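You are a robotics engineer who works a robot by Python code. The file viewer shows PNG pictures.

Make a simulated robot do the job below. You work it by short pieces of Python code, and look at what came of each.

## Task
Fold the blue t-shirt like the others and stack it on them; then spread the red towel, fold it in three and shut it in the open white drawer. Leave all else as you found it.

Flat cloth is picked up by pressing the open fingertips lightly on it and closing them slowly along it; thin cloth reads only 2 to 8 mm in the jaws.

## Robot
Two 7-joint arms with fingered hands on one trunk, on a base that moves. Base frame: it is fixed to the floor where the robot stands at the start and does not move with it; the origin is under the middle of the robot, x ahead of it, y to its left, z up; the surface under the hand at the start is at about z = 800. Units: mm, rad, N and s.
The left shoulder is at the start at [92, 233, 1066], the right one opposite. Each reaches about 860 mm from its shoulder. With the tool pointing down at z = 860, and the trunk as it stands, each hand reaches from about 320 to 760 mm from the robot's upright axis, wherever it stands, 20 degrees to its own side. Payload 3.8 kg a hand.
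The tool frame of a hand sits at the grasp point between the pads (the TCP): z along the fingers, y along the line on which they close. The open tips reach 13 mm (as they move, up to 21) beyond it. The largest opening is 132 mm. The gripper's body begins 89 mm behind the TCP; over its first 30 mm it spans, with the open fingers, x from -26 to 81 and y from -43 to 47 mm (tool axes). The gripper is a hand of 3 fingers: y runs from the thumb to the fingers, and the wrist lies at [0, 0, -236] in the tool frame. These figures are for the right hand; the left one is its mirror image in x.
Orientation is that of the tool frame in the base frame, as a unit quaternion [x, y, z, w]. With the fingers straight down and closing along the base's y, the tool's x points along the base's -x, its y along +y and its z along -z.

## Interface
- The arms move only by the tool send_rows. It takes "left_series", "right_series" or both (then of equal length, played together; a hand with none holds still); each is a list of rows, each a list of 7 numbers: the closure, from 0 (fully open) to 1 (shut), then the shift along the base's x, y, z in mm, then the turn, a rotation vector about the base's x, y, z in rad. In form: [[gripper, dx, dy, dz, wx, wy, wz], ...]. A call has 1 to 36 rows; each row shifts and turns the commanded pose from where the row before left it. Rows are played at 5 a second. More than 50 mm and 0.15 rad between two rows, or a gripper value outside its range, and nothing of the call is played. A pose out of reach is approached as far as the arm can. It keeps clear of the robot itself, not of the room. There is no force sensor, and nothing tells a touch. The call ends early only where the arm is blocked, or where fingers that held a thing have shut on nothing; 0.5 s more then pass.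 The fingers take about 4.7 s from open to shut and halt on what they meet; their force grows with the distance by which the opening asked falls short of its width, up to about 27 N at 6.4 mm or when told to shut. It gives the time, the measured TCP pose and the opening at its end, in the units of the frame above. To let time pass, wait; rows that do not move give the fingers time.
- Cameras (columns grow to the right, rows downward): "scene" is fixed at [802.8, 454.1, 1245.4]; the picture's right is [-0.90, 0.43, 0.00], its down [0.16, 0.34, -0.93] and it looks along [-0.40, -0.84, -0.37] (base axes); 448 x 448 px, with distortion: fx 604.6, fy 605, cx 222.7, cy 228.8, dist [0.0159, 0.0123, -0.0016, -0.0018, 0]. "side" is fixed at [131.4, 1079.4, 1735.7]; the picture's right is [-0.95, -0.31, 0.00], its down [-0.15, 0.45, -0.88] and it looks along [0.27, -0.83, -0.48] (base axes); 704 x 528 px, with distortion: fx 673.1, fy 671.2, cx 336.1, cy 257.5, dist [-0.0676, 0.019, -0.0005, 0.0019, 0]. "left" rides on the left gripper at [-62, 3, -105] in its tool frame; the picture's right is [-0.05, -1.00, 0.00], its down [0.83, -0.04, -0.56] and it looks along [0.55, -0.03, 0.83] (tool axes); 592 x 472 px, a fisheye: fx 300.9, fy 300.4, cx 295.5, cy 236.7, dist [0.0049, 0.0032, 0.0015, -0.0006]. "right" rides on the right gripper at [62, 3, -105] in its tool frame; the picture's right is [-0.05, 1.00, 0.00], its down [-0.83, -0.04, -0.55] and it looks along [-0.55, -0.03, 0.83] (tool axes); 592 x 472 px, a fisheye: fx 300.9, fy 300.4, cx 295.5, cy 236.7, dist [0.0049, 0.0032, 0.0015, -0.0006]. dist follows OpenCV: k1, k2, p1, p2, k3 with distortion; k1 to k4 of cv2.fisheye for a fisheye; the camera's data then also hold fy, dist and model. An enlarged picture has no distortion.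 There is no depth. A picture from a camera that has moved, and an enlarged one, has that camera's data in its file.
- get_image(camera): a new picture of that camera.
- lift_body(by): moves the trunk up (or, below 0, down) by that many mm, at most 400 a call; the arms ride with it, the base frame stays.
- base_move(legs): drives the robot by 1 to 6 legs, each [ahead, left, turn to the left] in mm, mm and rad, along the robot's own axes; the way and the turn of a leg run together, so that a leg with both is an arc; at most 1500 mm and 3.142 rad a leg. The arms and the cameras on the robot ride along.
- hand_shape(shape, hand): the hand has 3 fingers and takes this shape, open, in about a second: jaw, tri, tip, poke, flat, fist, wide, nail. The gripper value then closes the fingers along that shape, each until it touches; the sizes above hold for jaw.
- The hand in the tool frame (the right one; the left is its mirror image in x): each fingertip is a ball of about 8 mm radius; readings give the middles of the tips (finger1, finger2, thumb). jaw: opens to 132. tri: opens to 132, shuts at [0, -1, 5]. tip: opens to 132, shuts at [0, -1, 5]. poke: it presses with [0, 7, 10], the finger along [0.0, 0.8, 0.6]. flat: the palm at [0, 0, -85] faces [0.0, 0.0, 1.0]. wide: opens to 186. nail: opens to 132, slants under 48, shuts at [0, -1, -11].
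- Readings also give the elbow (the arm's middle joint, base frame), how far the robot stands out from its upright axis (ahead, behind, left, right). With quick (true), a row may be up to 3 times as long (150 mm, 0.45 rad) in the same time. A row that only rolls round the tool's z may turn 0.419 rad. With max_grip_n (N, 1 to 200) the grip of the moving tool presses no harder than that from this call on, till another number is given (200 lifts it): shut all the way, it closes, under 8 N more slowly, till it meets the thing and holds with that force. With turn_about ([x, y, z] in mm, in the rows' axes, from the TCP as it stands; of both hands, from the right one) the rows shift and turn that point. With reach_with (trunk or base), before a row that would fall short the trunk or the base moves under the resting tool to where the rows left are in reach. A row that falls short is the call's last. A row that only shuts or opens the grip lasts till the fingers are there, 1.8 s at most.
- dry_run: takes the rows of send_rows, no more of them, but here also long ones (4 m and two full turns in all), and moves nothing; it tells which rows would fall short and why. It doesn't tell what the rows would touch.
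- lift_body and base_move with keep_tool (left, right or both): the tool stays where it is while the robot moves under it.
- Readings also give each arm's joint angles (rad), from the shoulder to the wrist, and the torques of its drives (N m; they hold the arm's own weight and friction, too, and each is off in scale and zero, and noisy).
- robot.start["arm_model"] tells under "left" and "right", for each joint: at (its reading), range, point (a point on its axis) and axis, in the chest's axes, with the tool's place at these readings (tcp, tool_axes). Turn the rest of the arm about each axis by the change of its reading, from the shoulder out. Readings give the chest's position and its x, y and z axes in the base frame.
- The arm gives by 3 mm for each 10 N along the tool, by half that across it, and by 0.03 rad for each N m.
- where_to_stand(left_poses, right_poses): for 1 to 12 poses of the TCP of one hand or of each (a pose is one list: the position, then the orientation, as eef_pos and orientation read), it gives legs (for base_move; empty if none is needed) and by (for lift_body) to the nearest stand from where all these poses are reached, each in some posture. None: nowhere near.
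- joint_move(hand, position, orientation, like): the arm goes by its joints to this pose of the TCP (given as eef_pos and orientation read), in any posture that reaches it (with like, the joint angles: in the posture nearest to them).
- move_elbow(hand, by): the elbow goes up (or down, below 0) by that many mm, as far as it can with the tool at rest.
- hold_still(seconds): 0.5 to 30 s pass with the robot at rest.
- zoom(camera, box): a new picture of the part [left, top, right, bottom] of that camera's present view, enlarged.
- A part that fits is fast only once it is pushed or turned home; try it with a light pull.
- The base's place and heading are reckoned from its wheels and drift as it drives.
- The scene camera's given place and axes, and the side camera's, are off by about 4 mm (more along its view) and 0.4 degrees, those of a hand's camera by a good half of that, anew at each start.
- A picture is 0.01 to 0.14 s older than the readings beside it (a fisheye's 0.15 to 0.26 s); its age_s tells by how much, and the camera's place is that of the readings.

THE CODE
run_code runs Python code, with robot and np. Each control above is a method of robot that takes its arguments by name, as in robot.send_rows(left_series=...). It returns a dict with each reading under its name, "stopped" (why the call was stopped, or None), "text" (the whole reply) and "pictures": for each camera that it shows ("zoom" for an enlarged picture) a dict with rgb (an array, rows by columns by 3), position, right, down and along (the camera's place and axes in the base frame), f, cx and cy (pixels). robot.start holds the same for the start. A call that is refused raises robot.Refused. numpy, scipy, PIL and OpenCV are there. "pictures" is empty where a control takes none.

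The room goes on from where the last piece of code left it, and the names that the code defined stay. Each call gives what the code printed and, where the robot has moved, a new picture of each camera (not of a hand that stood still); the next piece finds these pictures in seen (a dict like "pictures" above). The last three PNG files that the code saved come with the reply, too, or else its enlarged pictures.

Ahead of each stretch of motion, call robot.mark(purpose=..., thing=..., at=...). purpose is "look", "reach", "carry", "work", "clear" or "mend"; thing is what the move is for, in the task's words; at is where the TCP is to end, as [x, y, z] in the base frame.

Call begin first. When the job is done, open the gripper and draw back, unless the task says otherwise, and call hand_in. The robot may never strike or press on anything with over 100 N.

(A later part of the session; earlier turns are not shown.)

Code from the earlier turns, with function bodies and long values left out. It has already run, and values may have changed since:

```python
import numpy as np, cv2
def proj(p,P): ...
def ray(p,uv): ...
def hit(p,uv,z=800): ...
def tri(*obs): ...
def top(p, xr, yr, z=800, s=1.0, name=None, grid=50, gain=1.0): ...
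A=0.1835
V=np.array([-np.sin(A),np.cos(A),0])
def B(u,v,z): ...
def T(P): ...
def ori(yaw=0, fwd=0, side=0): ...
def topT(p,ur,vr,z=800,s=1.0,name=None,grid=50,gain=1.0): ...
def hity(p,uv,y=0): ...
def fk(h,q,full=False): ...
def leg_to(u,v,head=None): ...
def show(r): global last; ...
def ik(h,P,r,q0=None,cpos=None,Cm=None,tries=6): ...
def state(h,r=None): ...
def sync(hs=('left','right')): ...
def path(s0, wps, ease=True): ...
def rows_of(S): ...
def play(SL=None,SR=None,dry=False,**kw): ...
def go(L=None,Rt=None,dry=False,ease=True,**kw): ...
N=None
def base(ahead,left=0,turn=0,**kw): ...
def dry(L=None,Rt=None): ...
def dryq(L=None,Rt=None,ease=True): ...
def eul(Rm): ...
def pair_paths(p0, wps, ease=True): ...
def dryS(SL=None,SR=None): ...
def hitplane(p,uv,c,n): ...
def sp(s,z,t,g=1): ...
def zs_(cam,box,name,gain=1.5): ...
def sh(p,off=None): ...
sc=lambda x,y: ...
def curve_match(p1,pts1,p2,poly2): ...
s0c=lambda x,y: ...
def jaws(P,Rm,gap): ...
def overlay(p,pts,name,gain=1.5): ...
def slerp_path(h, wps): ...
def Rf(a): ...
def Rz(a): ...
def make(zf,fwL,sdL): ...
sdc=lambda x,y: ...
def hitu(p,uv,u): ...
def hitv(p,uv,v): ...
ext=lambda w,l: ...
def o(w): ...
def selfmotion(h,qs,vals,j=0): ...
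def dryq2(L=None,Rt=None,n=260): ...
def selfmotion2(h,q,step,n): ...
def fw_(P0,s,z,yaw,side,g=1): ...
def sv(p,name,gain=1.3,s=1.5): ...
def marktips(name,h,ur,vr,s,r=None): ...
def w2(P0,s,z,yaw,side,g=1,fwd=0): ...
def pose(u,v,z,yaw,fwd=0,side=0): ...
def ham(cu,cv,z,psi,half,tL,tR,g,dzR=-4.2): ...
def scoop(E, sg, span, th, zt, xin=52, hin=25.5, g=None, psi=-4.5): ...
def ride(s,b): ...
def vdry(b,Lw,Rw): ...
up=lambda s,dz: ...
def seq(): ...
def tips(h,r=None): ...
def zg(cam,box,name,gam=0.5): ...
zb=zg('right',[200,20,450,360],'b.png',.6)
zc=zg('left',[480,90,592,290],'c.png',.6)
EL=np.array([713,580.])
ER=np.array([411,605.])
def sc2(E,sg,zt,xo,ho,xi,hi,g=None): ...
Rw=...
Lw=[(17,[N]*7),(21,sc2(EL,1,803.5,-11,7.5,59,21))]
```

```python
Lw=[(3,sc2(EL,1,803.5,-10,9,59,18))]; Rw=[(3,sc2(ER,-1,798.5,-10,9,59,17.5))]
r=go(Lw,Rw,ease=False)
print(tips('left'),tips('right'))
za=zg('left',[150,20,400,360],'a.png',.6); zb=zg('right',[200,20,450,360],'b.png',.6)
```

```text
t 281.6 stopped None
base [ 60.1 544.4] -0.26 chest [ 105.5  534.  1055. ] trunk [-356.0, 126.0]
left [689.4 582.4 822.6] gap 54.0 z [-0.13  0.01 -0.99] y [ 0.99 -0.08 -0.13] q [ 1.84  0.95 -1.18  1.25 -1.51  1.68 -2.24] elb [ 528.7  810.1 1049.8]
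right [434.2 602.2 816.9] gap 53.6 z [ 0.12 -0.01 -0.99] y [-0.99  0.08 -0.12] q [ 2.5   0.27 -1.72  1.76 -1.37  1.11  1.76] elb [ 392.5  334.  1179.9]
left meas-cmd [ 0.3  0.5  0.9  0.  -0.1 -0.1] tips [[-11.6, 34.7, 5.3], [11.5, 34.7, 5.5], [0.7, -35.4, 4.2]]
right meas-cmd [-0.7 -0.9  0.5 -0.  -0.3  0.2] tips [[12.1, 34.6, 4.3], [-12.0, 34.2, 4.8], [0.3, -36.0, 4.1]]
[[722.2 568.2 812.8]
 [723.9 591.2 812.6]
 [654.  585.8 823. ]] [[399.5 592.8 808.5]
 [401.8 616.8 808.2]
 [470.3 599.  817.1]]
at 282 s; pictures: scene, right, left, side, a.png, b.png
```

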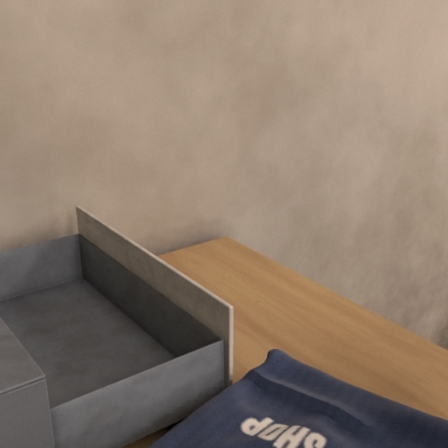

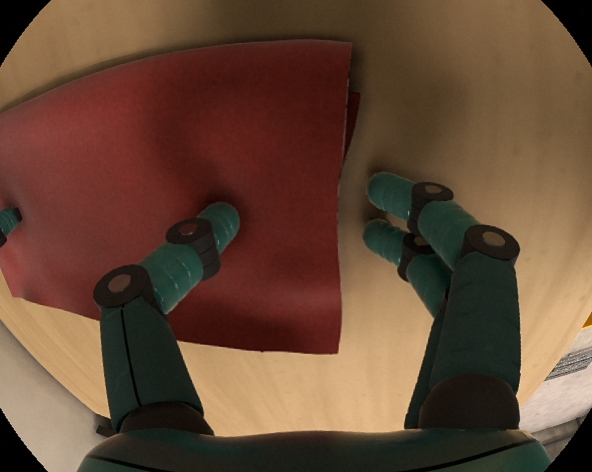

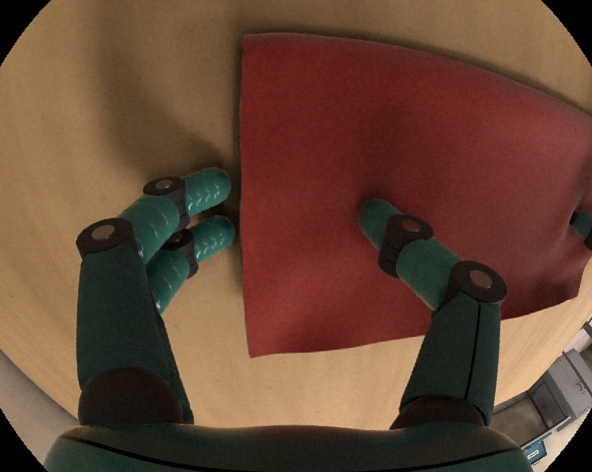

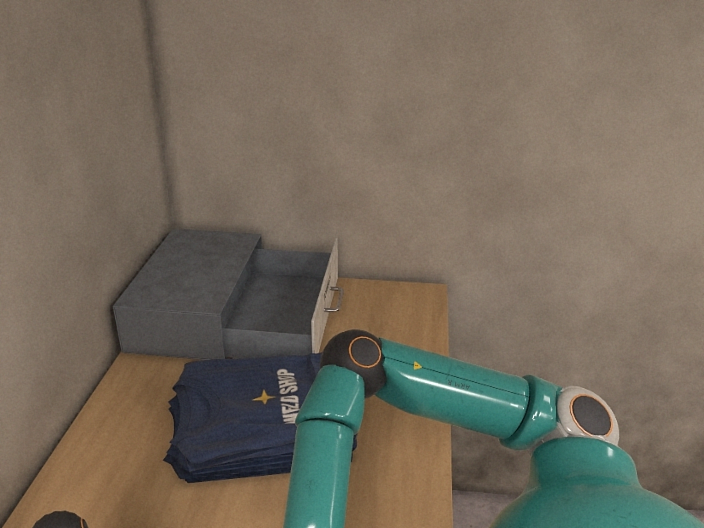

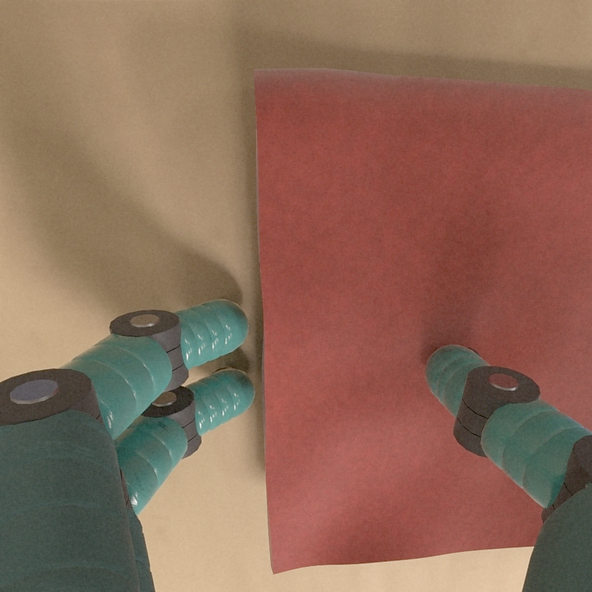

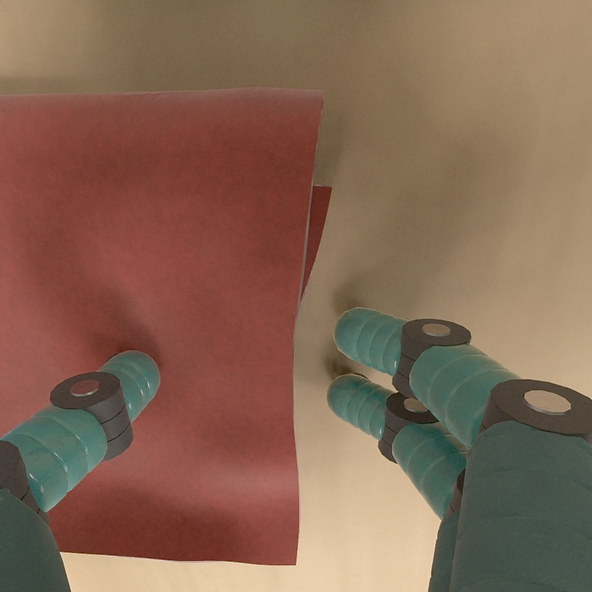

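```python
Lw=[(3,sc2(EL,1,803.5,-9,7.5,59,11.5))]; Rw=[(3,sc2(ER,-1,798.5,-6,7.5,60,11.5))]
r=go(Lw,Rw,ease=False)
print(tips('left'),tips('right'))
```

```text
t 282.7 stopped None
base [ 60.1 544.4] -0.26 chest [ 105.   533.6 1055.2] trunk [-356.0, 126.0]
left [687.5 582.  821.3] gap 52.8 z [-0.07  0.   -1.  ] y [ 0.99 -0.08 -0.07] q [ 1.83  0.99 -1.18  1.36 -1.55  1.63 -2.18] elb [ 525.9  822.8 1049.9]
right [437.8 602.3 815.6] gap 49.6 z [ 0.07 -0.   -1.  ] y [-0.99  0.08 -0.07] q [ 2.46  0.27 -1.7   1.71 -1.32  1.13  1.69] elb [ 395.9  330.3 1169.9]
left meas-cmd [-0.8  0.1  3.6  0.1 -0.4 -0.3] tips [[-11.6, 34.1, 4.9], [11.5, 34.7, 5.5], [-0.8, -34.4, 4.7]]
right meas-cmd [ 0.1 -0.6  2.9 -0.2  0.4  0.2] tips [[12.7, 33.0, 4.6], [-13.0, 31.3, 4.6], [0.0, -33.6, 3.6]]
[[720.3 567.9 814.2]
 [722.6 590.8 813.5]
 [652.9 583.8 818.9]] [[404.2 592.4 808.8]
 [408.  617.8 809. ]
 [471.4 599.6 814.2]]
at 283 s; pictures: scene, right, left, side
```

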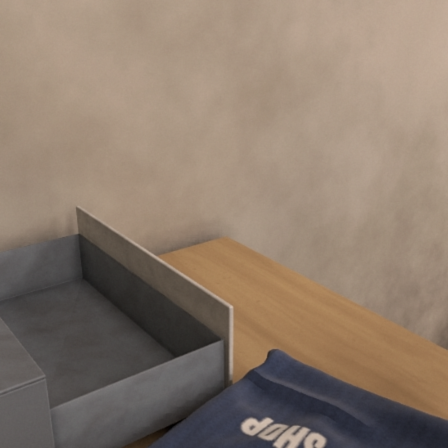

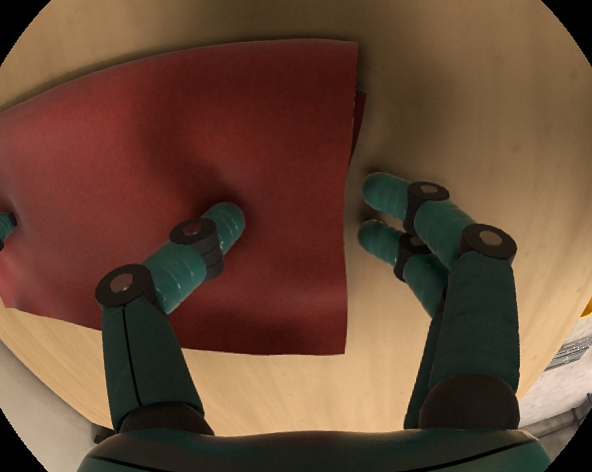

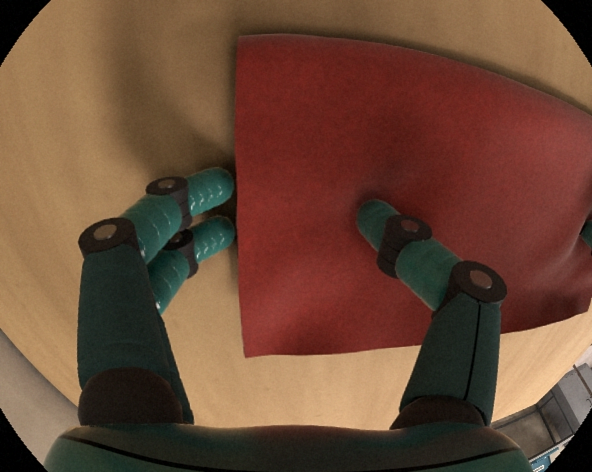

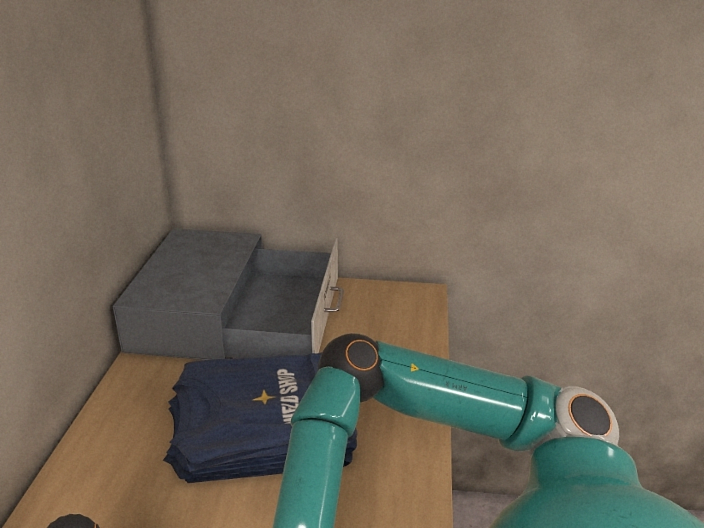

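```python
pr=[(5,46,5,11.5),(9,30,6,11.5),(12,18,6,12.5)]
Lw=[(t,scoop(EL,1,sp,th,803.5,xin=58,hin=h)) for t,sp,th,h in pr]+[(13,[N]*6+[1]),(15,[N]*7)]
Rw=[(t,scoop(ER,-1,sp,th,798.5,xin=59,hin=h)) for t,sp,th,h in pr]+[(13,[N]*6+[1]),(15,[N]*7)]
robot.mark(purpose='work',thing='red towel (pinch all layers at both ends)',at=B(*Lw[2][1][:3]).tolist())
r=go(Lw,Rw,ease=False); print([l for l in r['text'].split('\n') if 'reach' in l])
print(tips('left'),tips('right'))
za=zg('left',[170,80,430,340],'a.png',.6); zb=zg('right',[170,80,430,340],'b.png',.6)
```

```text
t 286.2 stopped None
base [ 60.1 544.4] -0.26 chest [ 105.3  533.6 1054.7] trunk [-356.0, 126.0]
left [664.7 584.5 822.7] gap 11.2 z [-0.09  0.01 -1.  ] y [ 0.99 -0.08 -0.09] q [ 1.82  1.02 -1.16  1.44 -1.52  1.65 -2.12] elb [ 523.6  832.4 1050. ]
right [459.4 600.9 816.4] gap 12.4 z [ 0.1  -0.01 -0.99] y [-0.99  0.08 -0.1 ] q [ 2.48  0.27 -1.73  1.66 -1.32  1.12  1.65] elb [ 394.5  333.7 1174.2]
left meas-cmd [ 0.1  0.7  3.   0.1  0.6 -0.1] tips [[-12.3, 8.8, 2.7], [12.2, 10.7, 2.5], [0.4, -8.4, 1.2]]
right meas-cmd [-1.1 -0.2  1.7 -0.  -0.1 -0.1] tips [[12.4, 10.2, 3.4], [-12.1, 9.0, 2.8], [-0.3, -9.3, 1.5]]
[]
[[672.3 571.6 819.2]
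 [676.  595.9 819.2]
 [656.3 585.6 822.3]] [[448.6 589.3 812. ]
 [451.7 613.6 812.7]
 [468.8 600.4 815.9]]
at 286 s; pictures: scene, right, left, side, a.png, b.png
```

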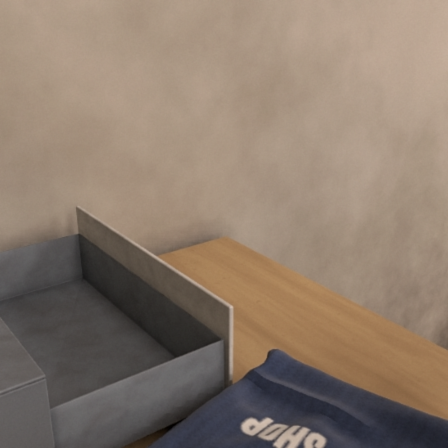

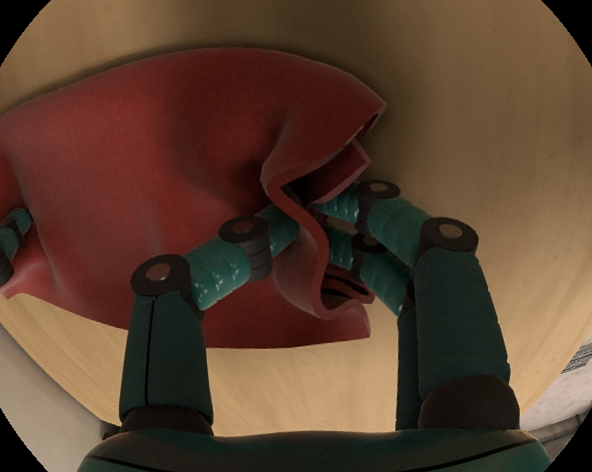

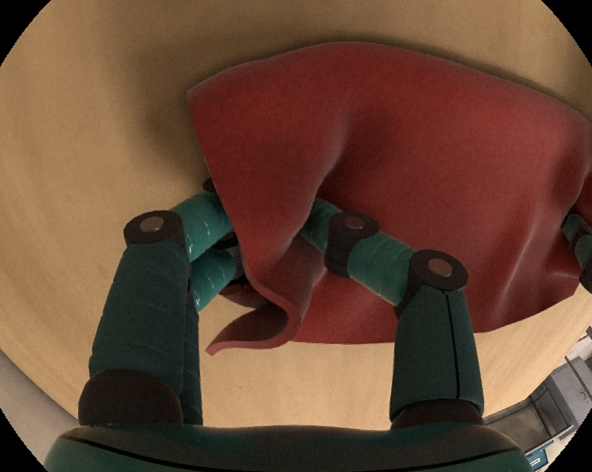

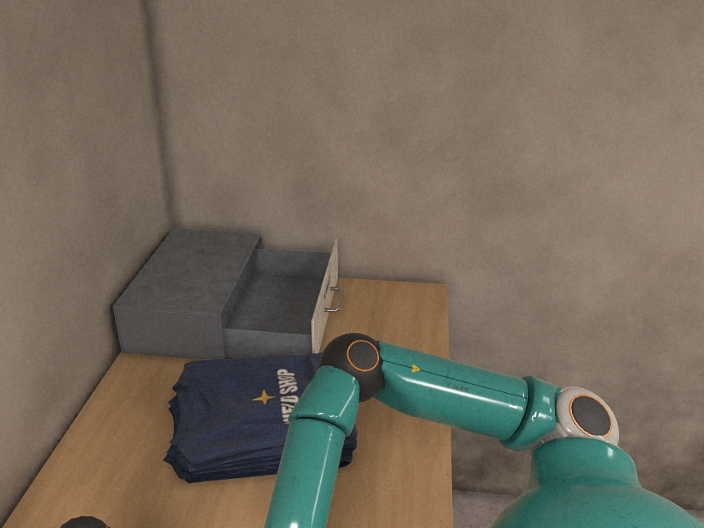

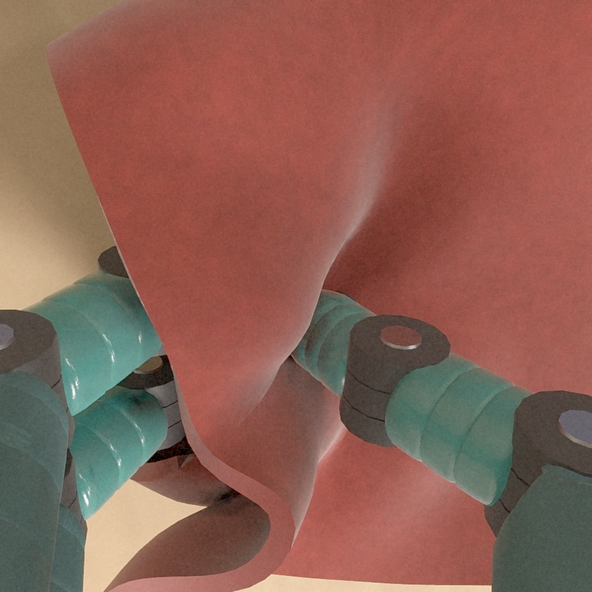

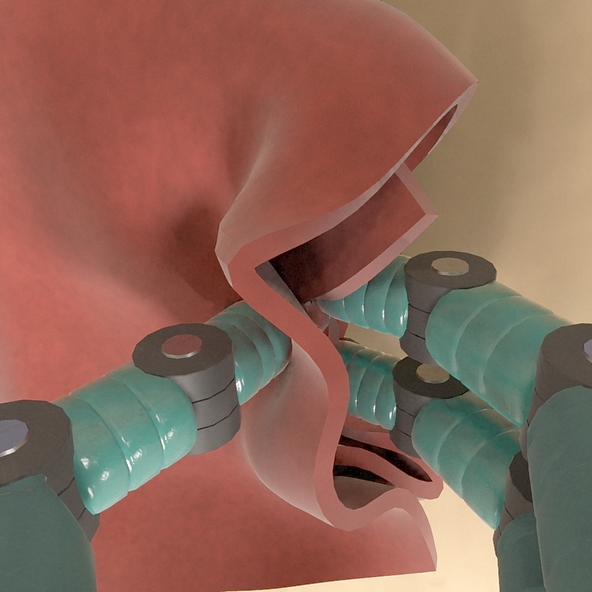

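```python
a,b=ham(562.5,592.5,905,-4.85,102,12,12,1,dzR=-5)
robot.mark(purpose='carry',thing='red towel (to the drawer)',at=B(*a[:3]).tolist())
r=go([(8,a)],[(8,b)]); print([l for l in r['text'].split('\n') if 'reach' in l])
```

```text
t 288.3 stopped None
base [ 60.1 544.4] -0.26 chest [ 106.1  533.7 1053.5] trunk [-356.0, 126.0]
left [664.  584.8 904.9] gap 10.8 z [-0.21  0.02 -0.98] y [ 0.97 -0.08 -0.21] q [ 2.    1.   -1.21  1.27 -1.33  1.83 -2.2 ] elb [ 526.8  811.4 1095. ]
right [460.7 600.1 900.3] gap 12.0 z [ 0.2  -0.02 -0.98] y [-0.98  0.08 -0.2 ] q [ 2.63  0.35 -1.64  1.72 -1.27  1.21  1.67] elb [ 372.4  323.6 1227. ]
left meas-cmd [-0.2  0.9 -0.1 -0.1 -0.1 -0.1] tips [[-12.0, 7.7, 3.3], [11.8, 8.9, 3.0], [0.6, -8.9, 1.3]]
right meas-cmd [-0.1 -1.   0.3  0.  -0.4  0. ] tips [[12.4, 10.2, 3.4], [-12.1, 9.0, 2.8], [-0.3, -9.3, 1.5]]
[]
at 288 s; pictures: scene, right, left, side
```

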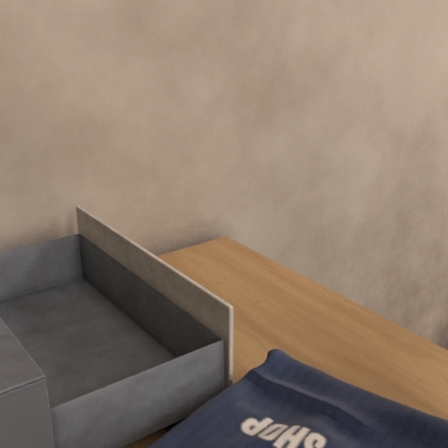

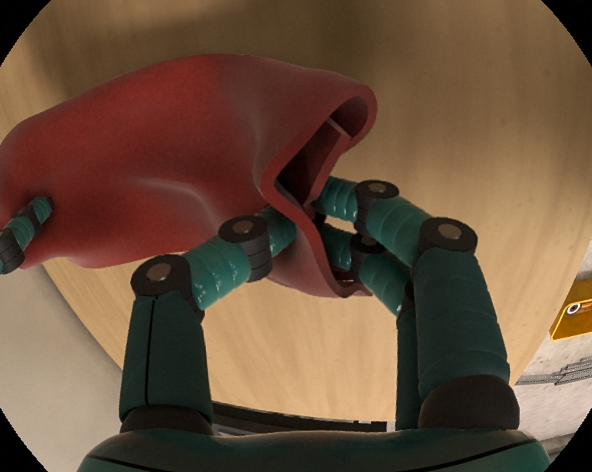

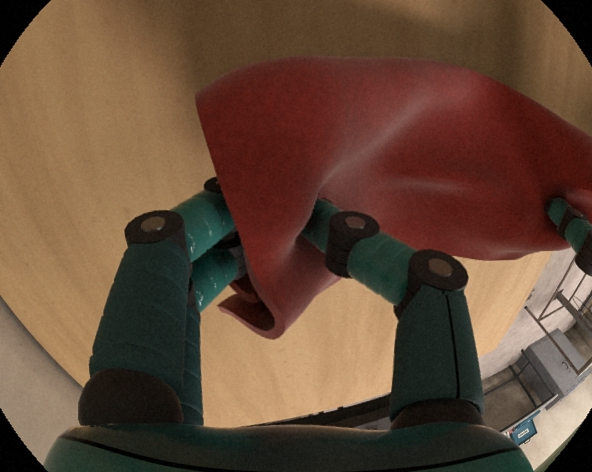

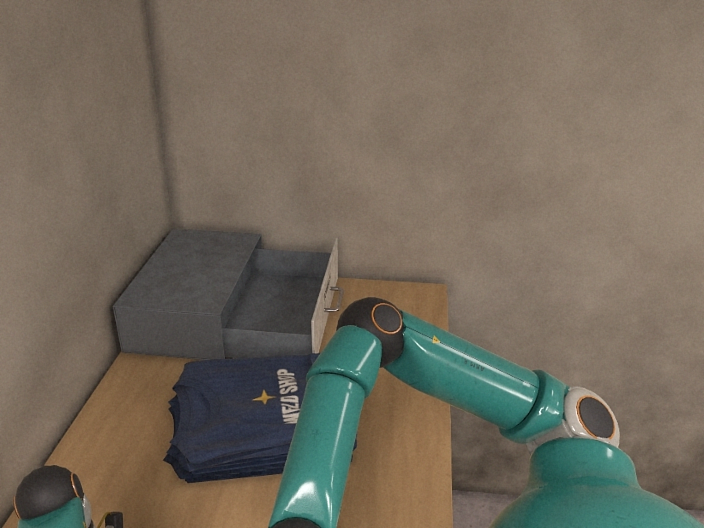

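```python
Lw=[];Rw=[]
for t,p in ((6,(575,570,955,12,103,12,11)),(13,(612,490,992,52,104,12,9)),(20,(640,400,1002,90,104,12,6))):
    a,b=ham(*p,1,dzR=-5); Lw.append((t,a)); Rw.append((t,b))
if dryq(Lw,Rw):
    robot.mark(purpose='carry',thing='red towel (to the drawer)',at=B(*Lw[-1][1][:3]).tolist())
    r=go(Lw,Rw); print([l for l in r['text'].split('\n') if 'reach' in l]); print(r['stands out'])
```

```text
every row is in reach
t 293.1 stopped None
base [ 60.1 544.4] -0.26 chest [ 105.8  534.  1055. ] trunk [-356.0, 126.0]
left [ 639.1  504.5 1002.3] gap 9.6 z [ 0.   -0.21 -0.98] y [ 0.    0.98 -0.21] q [ 2.26  1.06 -1.32  1.48 -1.2   1.57 -0.35] elb [ 510.4  815.7 1167.9]
right [639.2 294.9 996.2] gap 8.8 z [-0.    0.11 -0.99] y [-0.   -0.99 -0.11] q [ 2.32  0.79 -1.42  1.   -1.21  1.7  -1.08] elb [ 367.1  162.9 1169. ]
left meas-cmd [-0.9  0.5  0.3 -0.   0.   0. ] tips [[-11.2, 7.7, 3.1], [12.1, 9.6, 4.3], [-0.1, -8.5, 0.3]]
right meas-cmd [-0.8 -1.1 -0.8 -0.1 -0.   0.1] tips [[11.3, 8.6, 4.7], [-12.2, 8.0, 4.5], [0.1, -8.6, 1.0]]
[]
[720.0, 280.0, 440.0, 360.0]
at 293 s; pictures: scene, right, left, side
```

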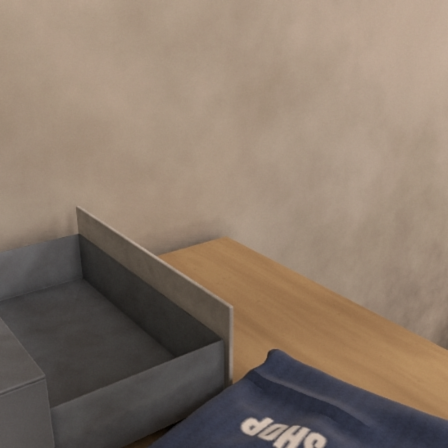

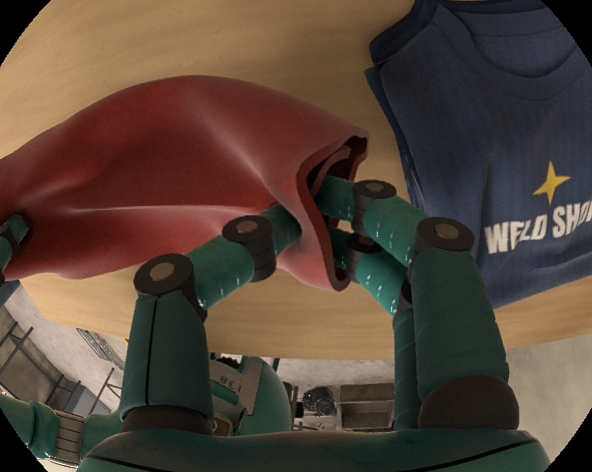

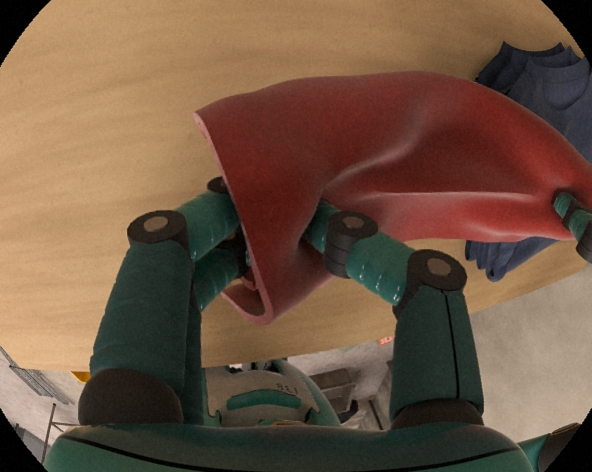

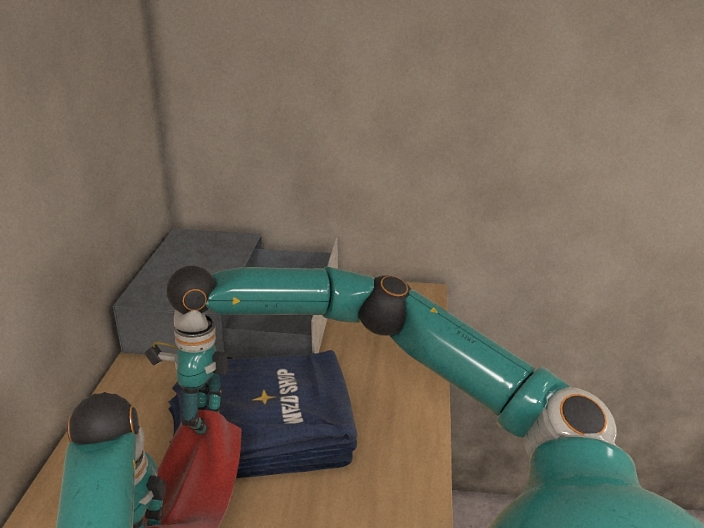

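```python
za=zg('left',[170,80,430,340],'a.png',.6); zb=zg('right',[240,110,420,300],'b.png',.5); zc=zg('side',[120,380,270,528],'c.png',.7)
```

```text
at 293 s; pictures: a.png, b.png, c.png
```

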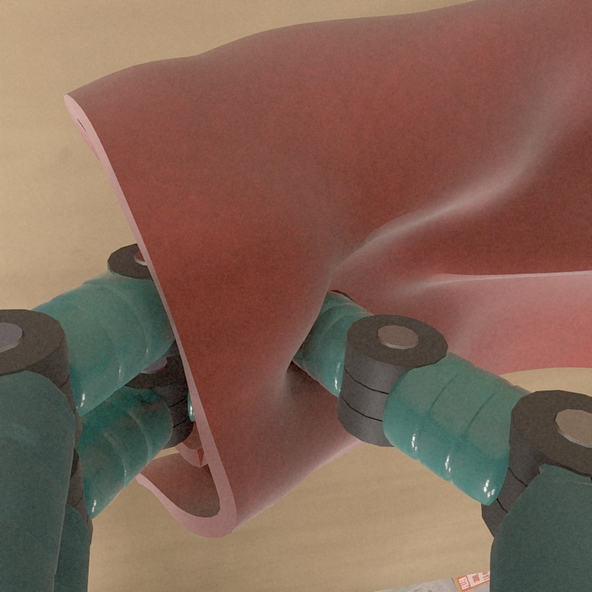

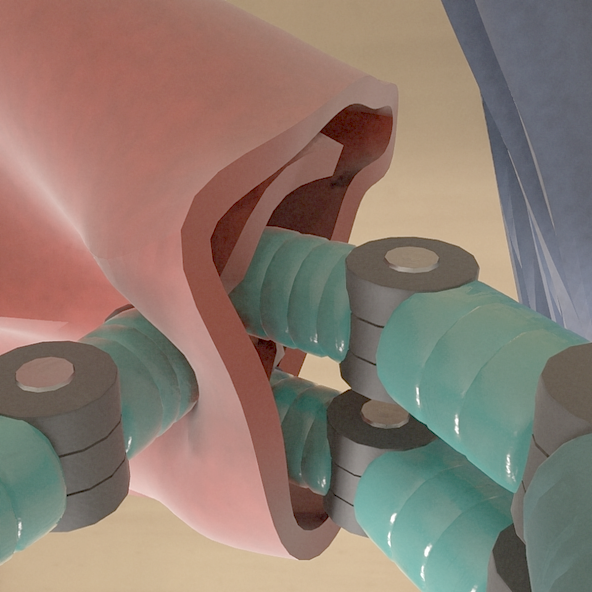

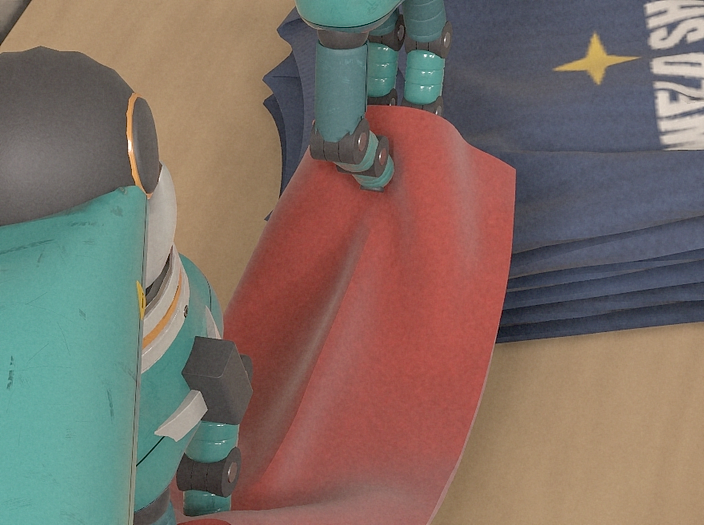

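```python
a,b=ham(640,388,1025,90,97,10,6,1,dzR=-5)
robot.mark(purpose='carry',thing='red towel (to the drawer)',at=B(640,-85,1025).tolist())
r=go([(3,a)],[(3,b)])
r=show(robot.base_move(legs=[leg_to(60,-22,A-np.radians(15))])); sync()
print(r['stands out'])
```

```text
t 294.4 stopped None
base [ 60.1 544.4] -0.26 chest [ 105.7  533.8 1055. ] trunk [-356.0, 126.0]
left [ 639.4  485.5 1024.5] gap 9.6 z [-0.   -0.17 -0.99] y [-0.    0.99 -0.17] q [ 2.32  0.97 -1.33  1.36 -1.2   1.64 -0.35] elb [ 510.7  785.  1179.9]
right [ 640.6  290.  1019.5] gap 8.8 z [ 0.    0.11 -0.99] y [-0.   -0.99 -0.11] q [ 2.35  0.78 -1.42  0.93 -1.21  1.75 -1.11] elb [ 367.2  169.9 1179.1]
left meas-cmd [-0.6  0.5 -0.5  0.1 -0.1  0.2] tips [[-11.2, 7.7, 3.1], [12.1, 9.6, 4.3], [-0.1, -8.5, 0.3]]
right meas-cmd [ 0.6 -1.  -0.5 -0.2  0.1  0.1] tips [[11.3, 8.6, 4.7], [-12.2, 8.0, 4.5], [0.1, -8.6, 1.0]]
t 299.9 stopped None
base [ 54.7 -17.6] -0.277 chest [  98.1  -28.1 1055. ] trunk [-356.0, 126.0]
left [ 631.1  -84.1 1024.8] gap 9.6 z [-0.   -0.17 -0.99] y [ 0.01  0.99 -0.17] q [ 2.32  0.97 -1.33  1.36 -1.2   1.64 -0.35] elb [ 507.1  217.  1179.9]
right [ 629.  -279.9 1019.3] gap 8.8 z [ 0.    0.1  -0.99] y [-0.02 -0.99 -0.1 ] q [ 2.35  0.78 -1.42  0.93 -1.21  1.75 -1.11] elb [ 353.5 -397.  1179.1]
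[720.0, 280.0, 410.0, 360.0]
at 300 s; pictures: scene, right, left, side
```

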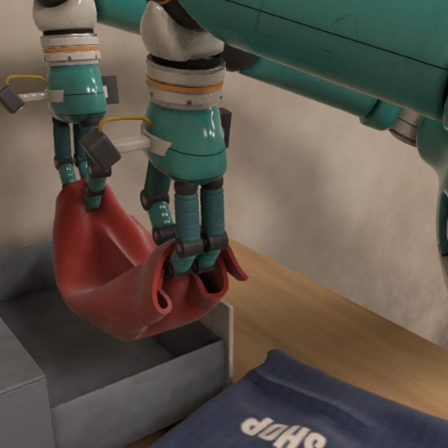

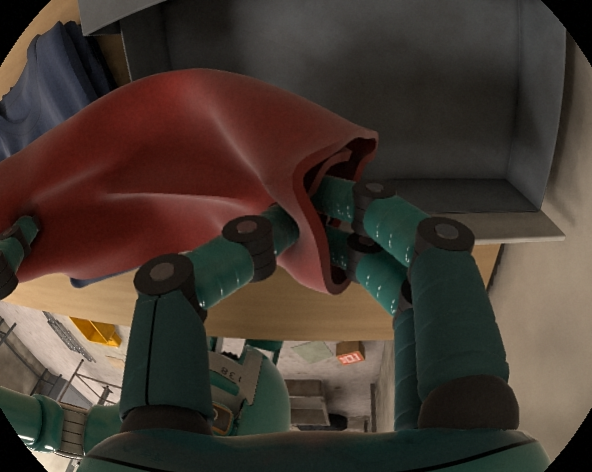

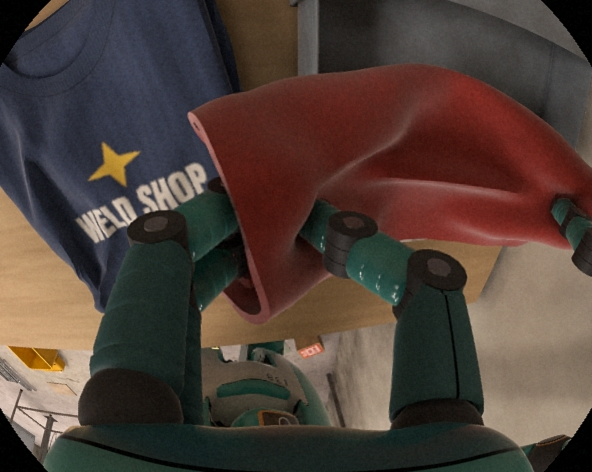

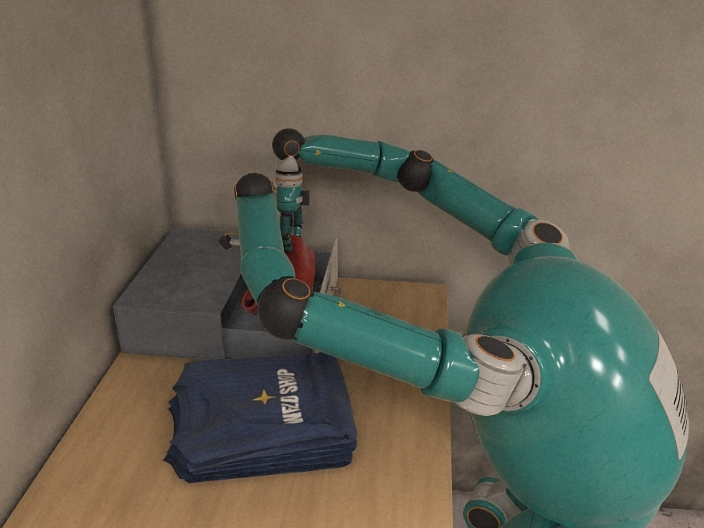

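```python
topT(seen['right'],(480,800),(-600,-100),z=804,s=2,name='a.png',gain=2.2,grid=20)
topT(seen['right'],(480,800),(-600,-100),z=883,s=2,name='b.png',gain=2.2,grid=20)
zc=zg('scene',[30,150,270,390],'c.png',.6)
print(T(seen['right']['position']),T(seen['left']['position']))
```

```text
[ 690.9 -295.5 1122.4] [ 693.5  -64.6 1126.3]
at 301 s; pictures: a.png, b.png, c.png
```

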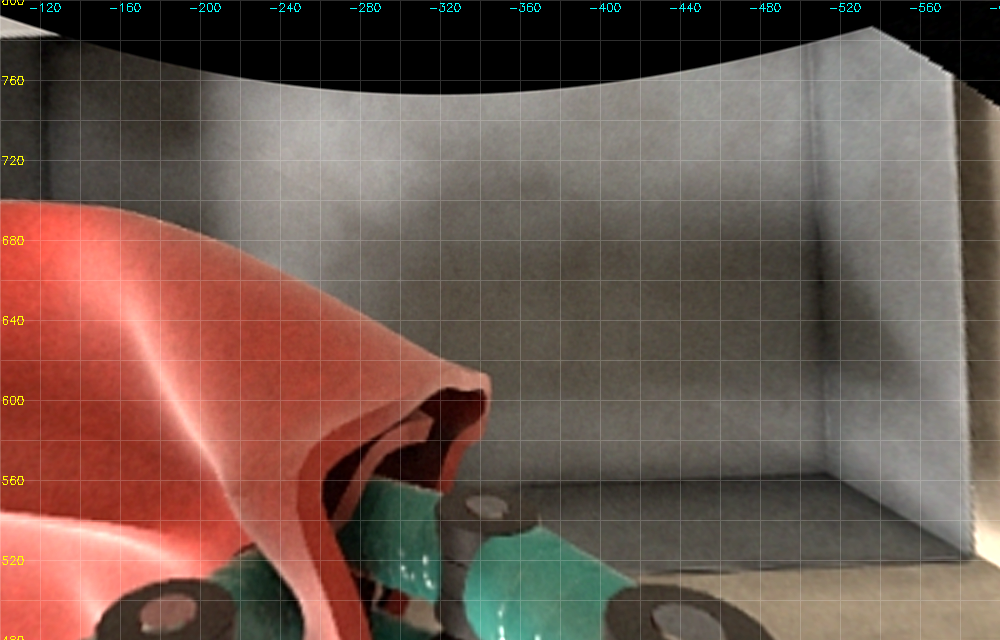

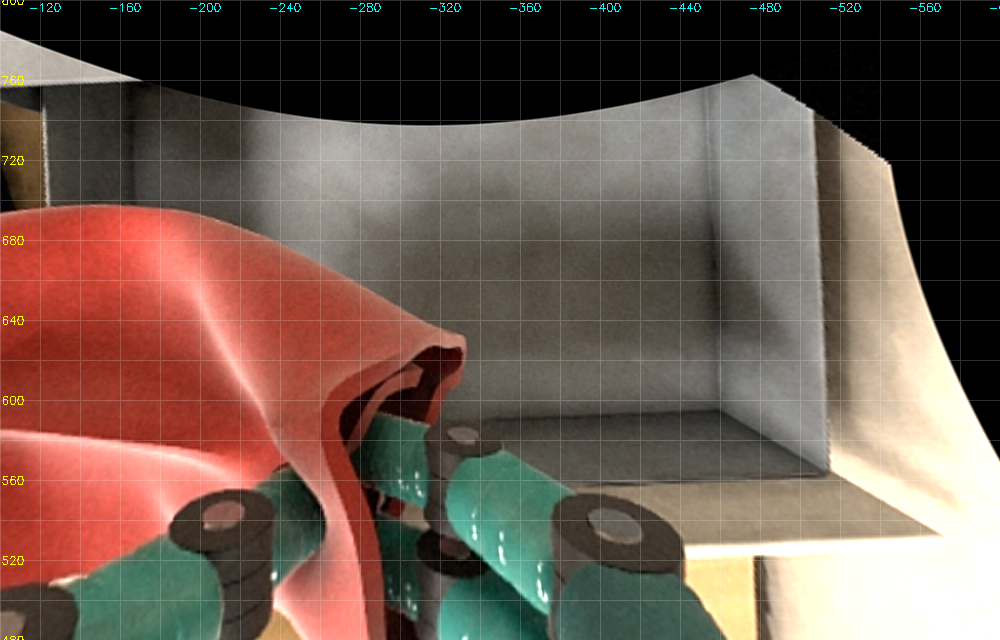

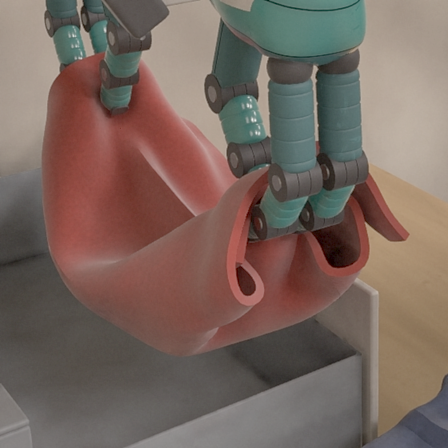

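```python
topT(seen['left'],(480,800),(-400,100),z=887,s=2,name='a.png',gain=2.0,grid=20)
# fixed-camera frame: where do the hands appear?
for uv in ((182,355),(60,280),(248,295),(340,268),(405,238),(118,108),(268,228)):
    print(uv,[T(hitplane(zc,uv,B(0,v,0),V)).round(0).tolist() for v in (-100,-210,-300)])
zs=zg('side',[200,180,360,340],'b.png',.7)
```

```text
(182, 355) [[681.0, -100.0, 968.0], [628.0, -210.0, 892.0], [585.0, -300.0, 830.0]]
(60, 280) [[732.0, -100.0, 1023.0], [694.0, -210.0, 962.0], [663.0, -300.0, 912.0]]
(248, 295) [[646.0, -100.0, 987.0], [583.0, -210.0, 916.0], [532.0, -300.0, 858.0]]
(340, 268) [[594.0, -100.0, 985.0], [517.0, -210.0, 914.0], [455.0, -300.0, 855.0]]
(405, 238) [[554.0, -100.0, 990.0], [466.0, -210.0, 919.0], [394.0, -300.0, 862.0]]
(118, 108) [[701.0, -100.0, 1091.0], [654.0, -210.0, 1048.0], [616.0, -300.0, 1014.0]]
(268, 228) [[634.0, -100.0, 1018.0], [568.0, -210.0, 956.0], [514.0, -300.0, 904.0]]
at 301 s; pictures: a.png, b.png
```

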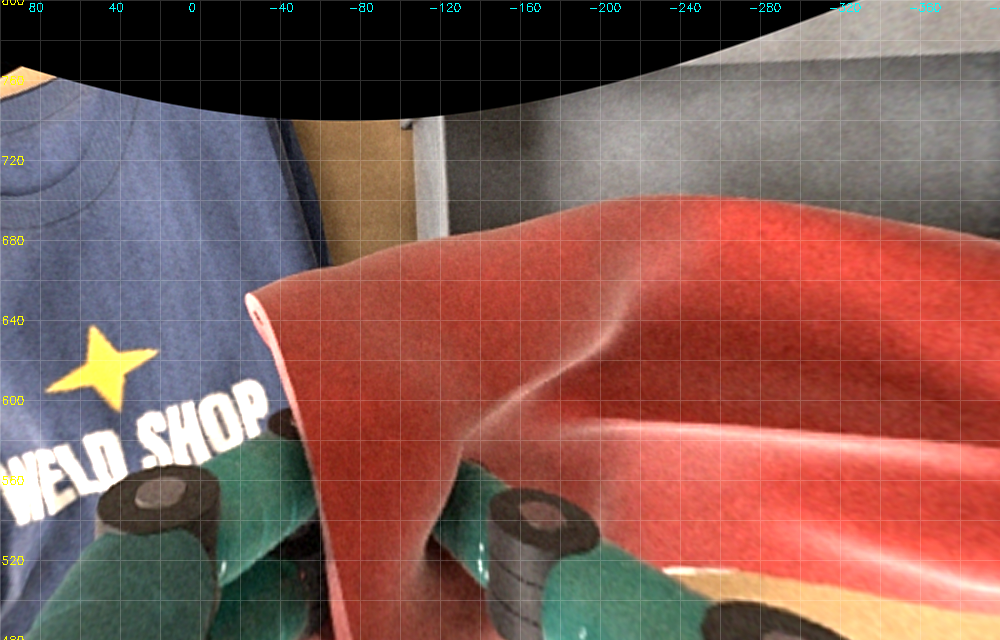

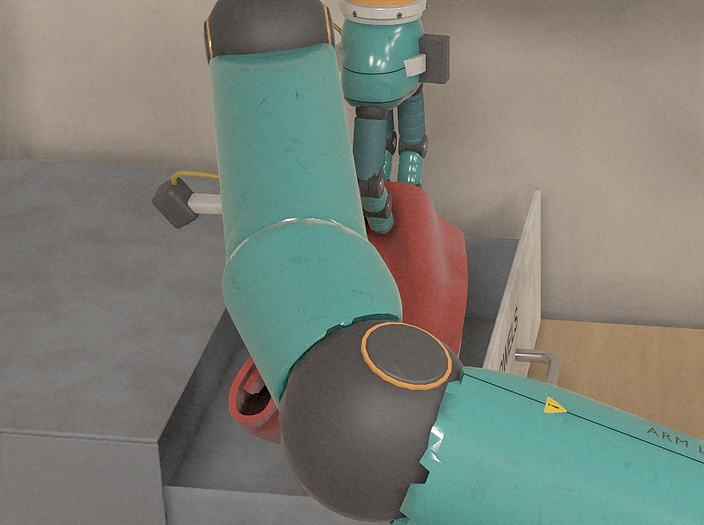

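```python
Lw=[];Rw=[]
for t,p,fw in ((6,(645,-285,1000,91.5,98,9,4),6),(10,(650,-316,960,92.3,99,7,3),4),(15,(650,-318,905,92.3,99,6,3),2)):
    a,b=ham(*p,1,dzR=-5); b[4]+=fw; Lw.append((t,a)); Rw.append((t,b))
if dryq(Lw,Rw):
    robot.mark(purpose='carry',thing='red towel (into the drawer)',at=B(*Lw[-1][1][:3]).tolist())
    r=go(Lw,Rw); print([l for l in r['text'].split('\n') if 'reach' in l])
```

```text
every row is in reach
t 304.2 stopped None
base [ 54.8 -17.8] -0.277 chest [  98.2  -28.5 1055. ] trunk [-356.0, 126.0]
left [ 646.4 -219.3  903.7] gap 9.6 z [ 0.   -0.11 -0.99] y [-0.04  0.99 -0.11] q [ 2.23  0.49 -1.42  0.91 -1.34  1.51 -0.35] elb [ 504.3   70.1 1121. ]
right [ 653.9 -417.6  899.8] gap 8.4 z [ 0.03  0.05 -1.  ] y [ 0.04 -1.   -0.05] q [ 2.12  0.87 -1.45  0.81 -1.35  1.58 -1.47] elb [ 347.2 -442.  1114.1]
left meas-cmd [ 0.4 -0.3 -1.3 -0.1 -0.  -0.5] tips [[-11.2, 7.7, 3.1], [12.1, 9.6, 4.3], [-0.1, -8.5, 0.3]]
right meas-cmd [-1.0e-01 -7.0e-01 -2.0e-01 -3.6e+02  1.0e-01 -0.0e+00] tips [[11.3, 8.6, 4.7], [-12.2, 8.0, 4.5], [-0.1, -7.1, 1.4]]
[]
at 304 s; pictures: scene, right, left, side
```

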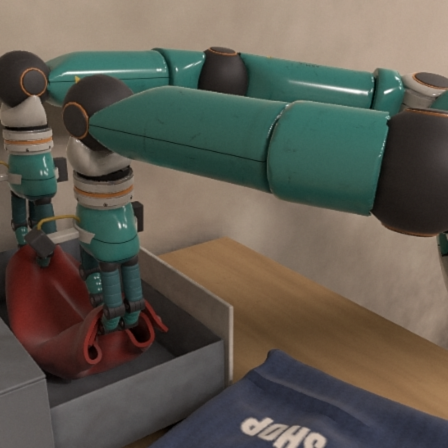

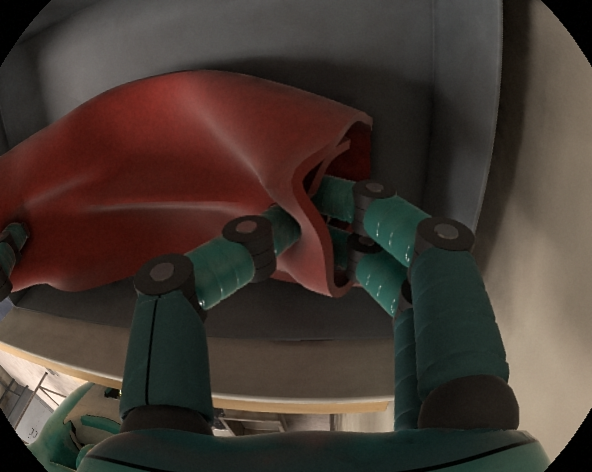

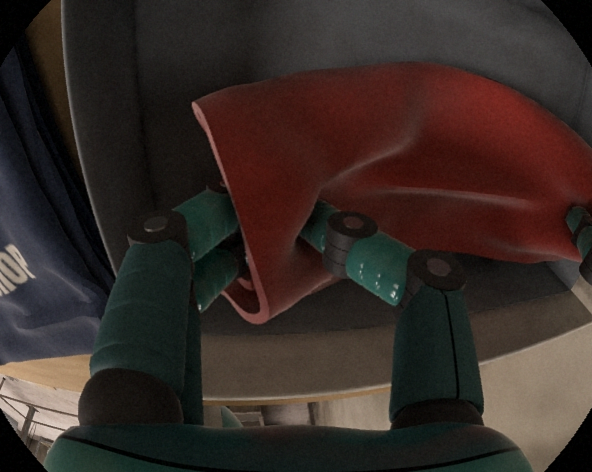

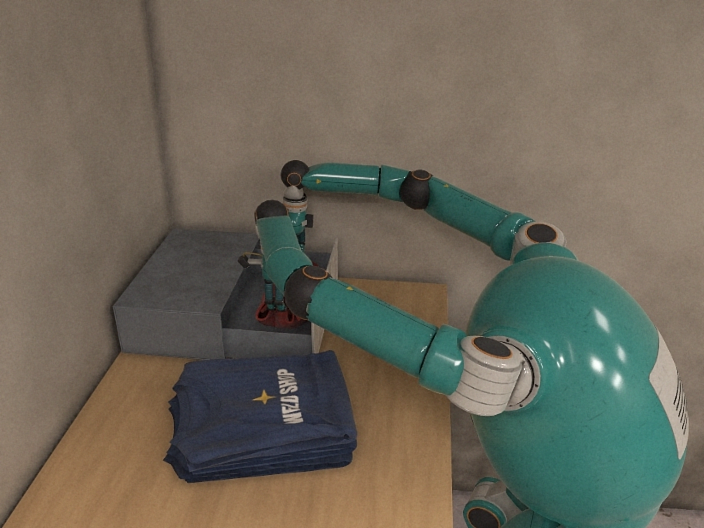

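```python
topT(seen['right'],(520,800),(-560,-100),z=830,s=2,name='a.png',gain=2.6,grid=20)
topT(seen['left'],(520,800),(-560,-100),z=835,s=2,name='b.png',gain=2.4,grid=20)
zc=zg('scene',[0,200,230,430],'c.png',.6)
print(T(seen['right']['position']),T(seen['left']['position']))
```

```text
[ 712.4 -424.3 1005.6] [ 707.5 -203.  1007. ]
at 304 s; pictures: a.png, b.png, c.png
```

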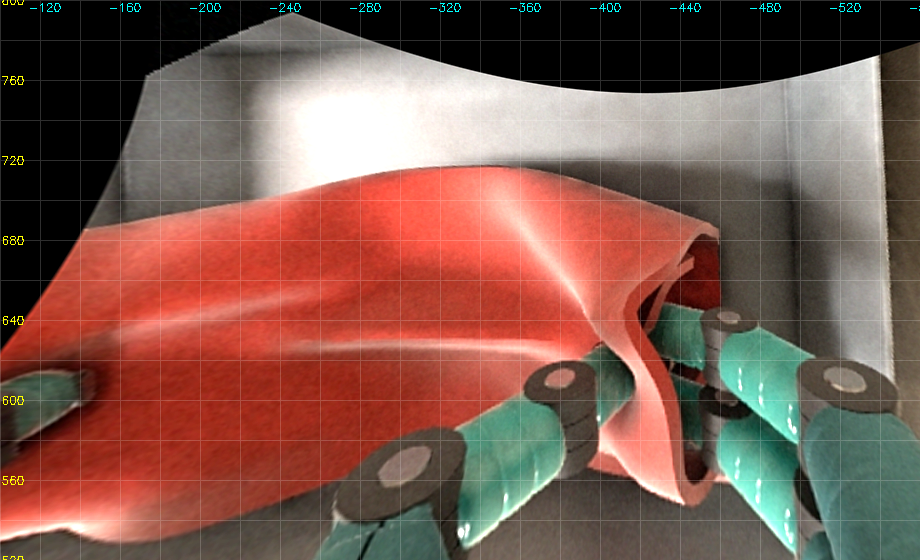

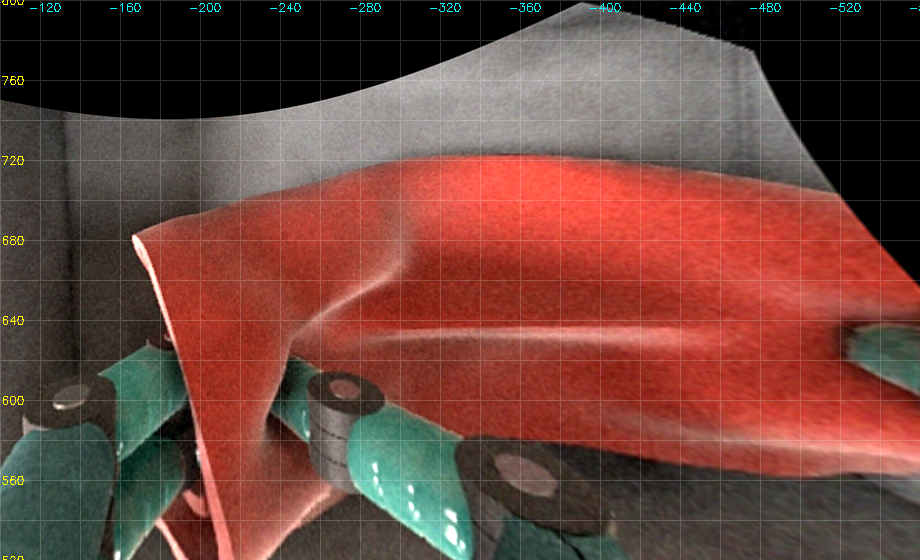

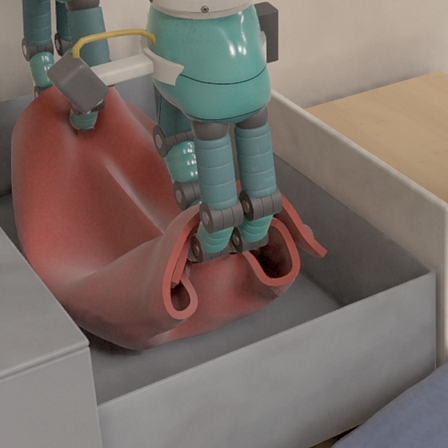

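```python
a,b=ham(651,-318,836,92.3,103,4,3,1,dzR=-5)
if dryq([(9,a)],[(9,b)]):
    robot.mark(purpose='carry',thing='red towel (lay it in the drawer)',at=B(*a[:3]).tolist())
    r=go([(9,a)],[(9,b)]); print([l for l in r['text'].split('\n') if 'reach' in l])
    zc=zg('scene',[0,200,230,430],'c.png',.6)
```

```text
every row is in reach
t 306.5 stopped None
base [ 54.8 -17.7] -0.277 chest [  97.7  -28.4 1055.1] trunk [-356.0, 126.0]
left [ 646.4 -215.6  838. ] gap 9.6 z [ 0.   -0.07 -1.  ] y [-0.04  1.   -0.07] q [ 2.14  0.45 -1.47  0.91 -1.39  1.44 -0.35] elb [ 506.7   65.7 1087.1]
right [ 654.8 -420.9  832.7] gap 8.4 z [ 0.    0.05 -1.  ] y [ 0.04 -1.   -0.05] q [ 2.02  0.82 -1.46  0.76 -1.36  1.51 -1.5 ] elb [ 355.3 -436.4 1079.2]
left meas-cmd [-0.4 -0.5  2.   0.1 -0.1 -0. ] tips [[-11.2, 7.7, 3.1], [11.3, 10.4, 3.7], [-0.1, -6.8, 0.8]]
right meas-cmd [-4.000e-01 -0.000e+00  1.700e+00 -3.602e+02  3.000e-01  1.000e-01] tips [[11.3, 8.6, 4.7], [-12.2, 8.0, 4.5], [-0.1, -7.1, 1.4]]
[]
at 307 s; pictures: scene, right, left, side, c.png
```

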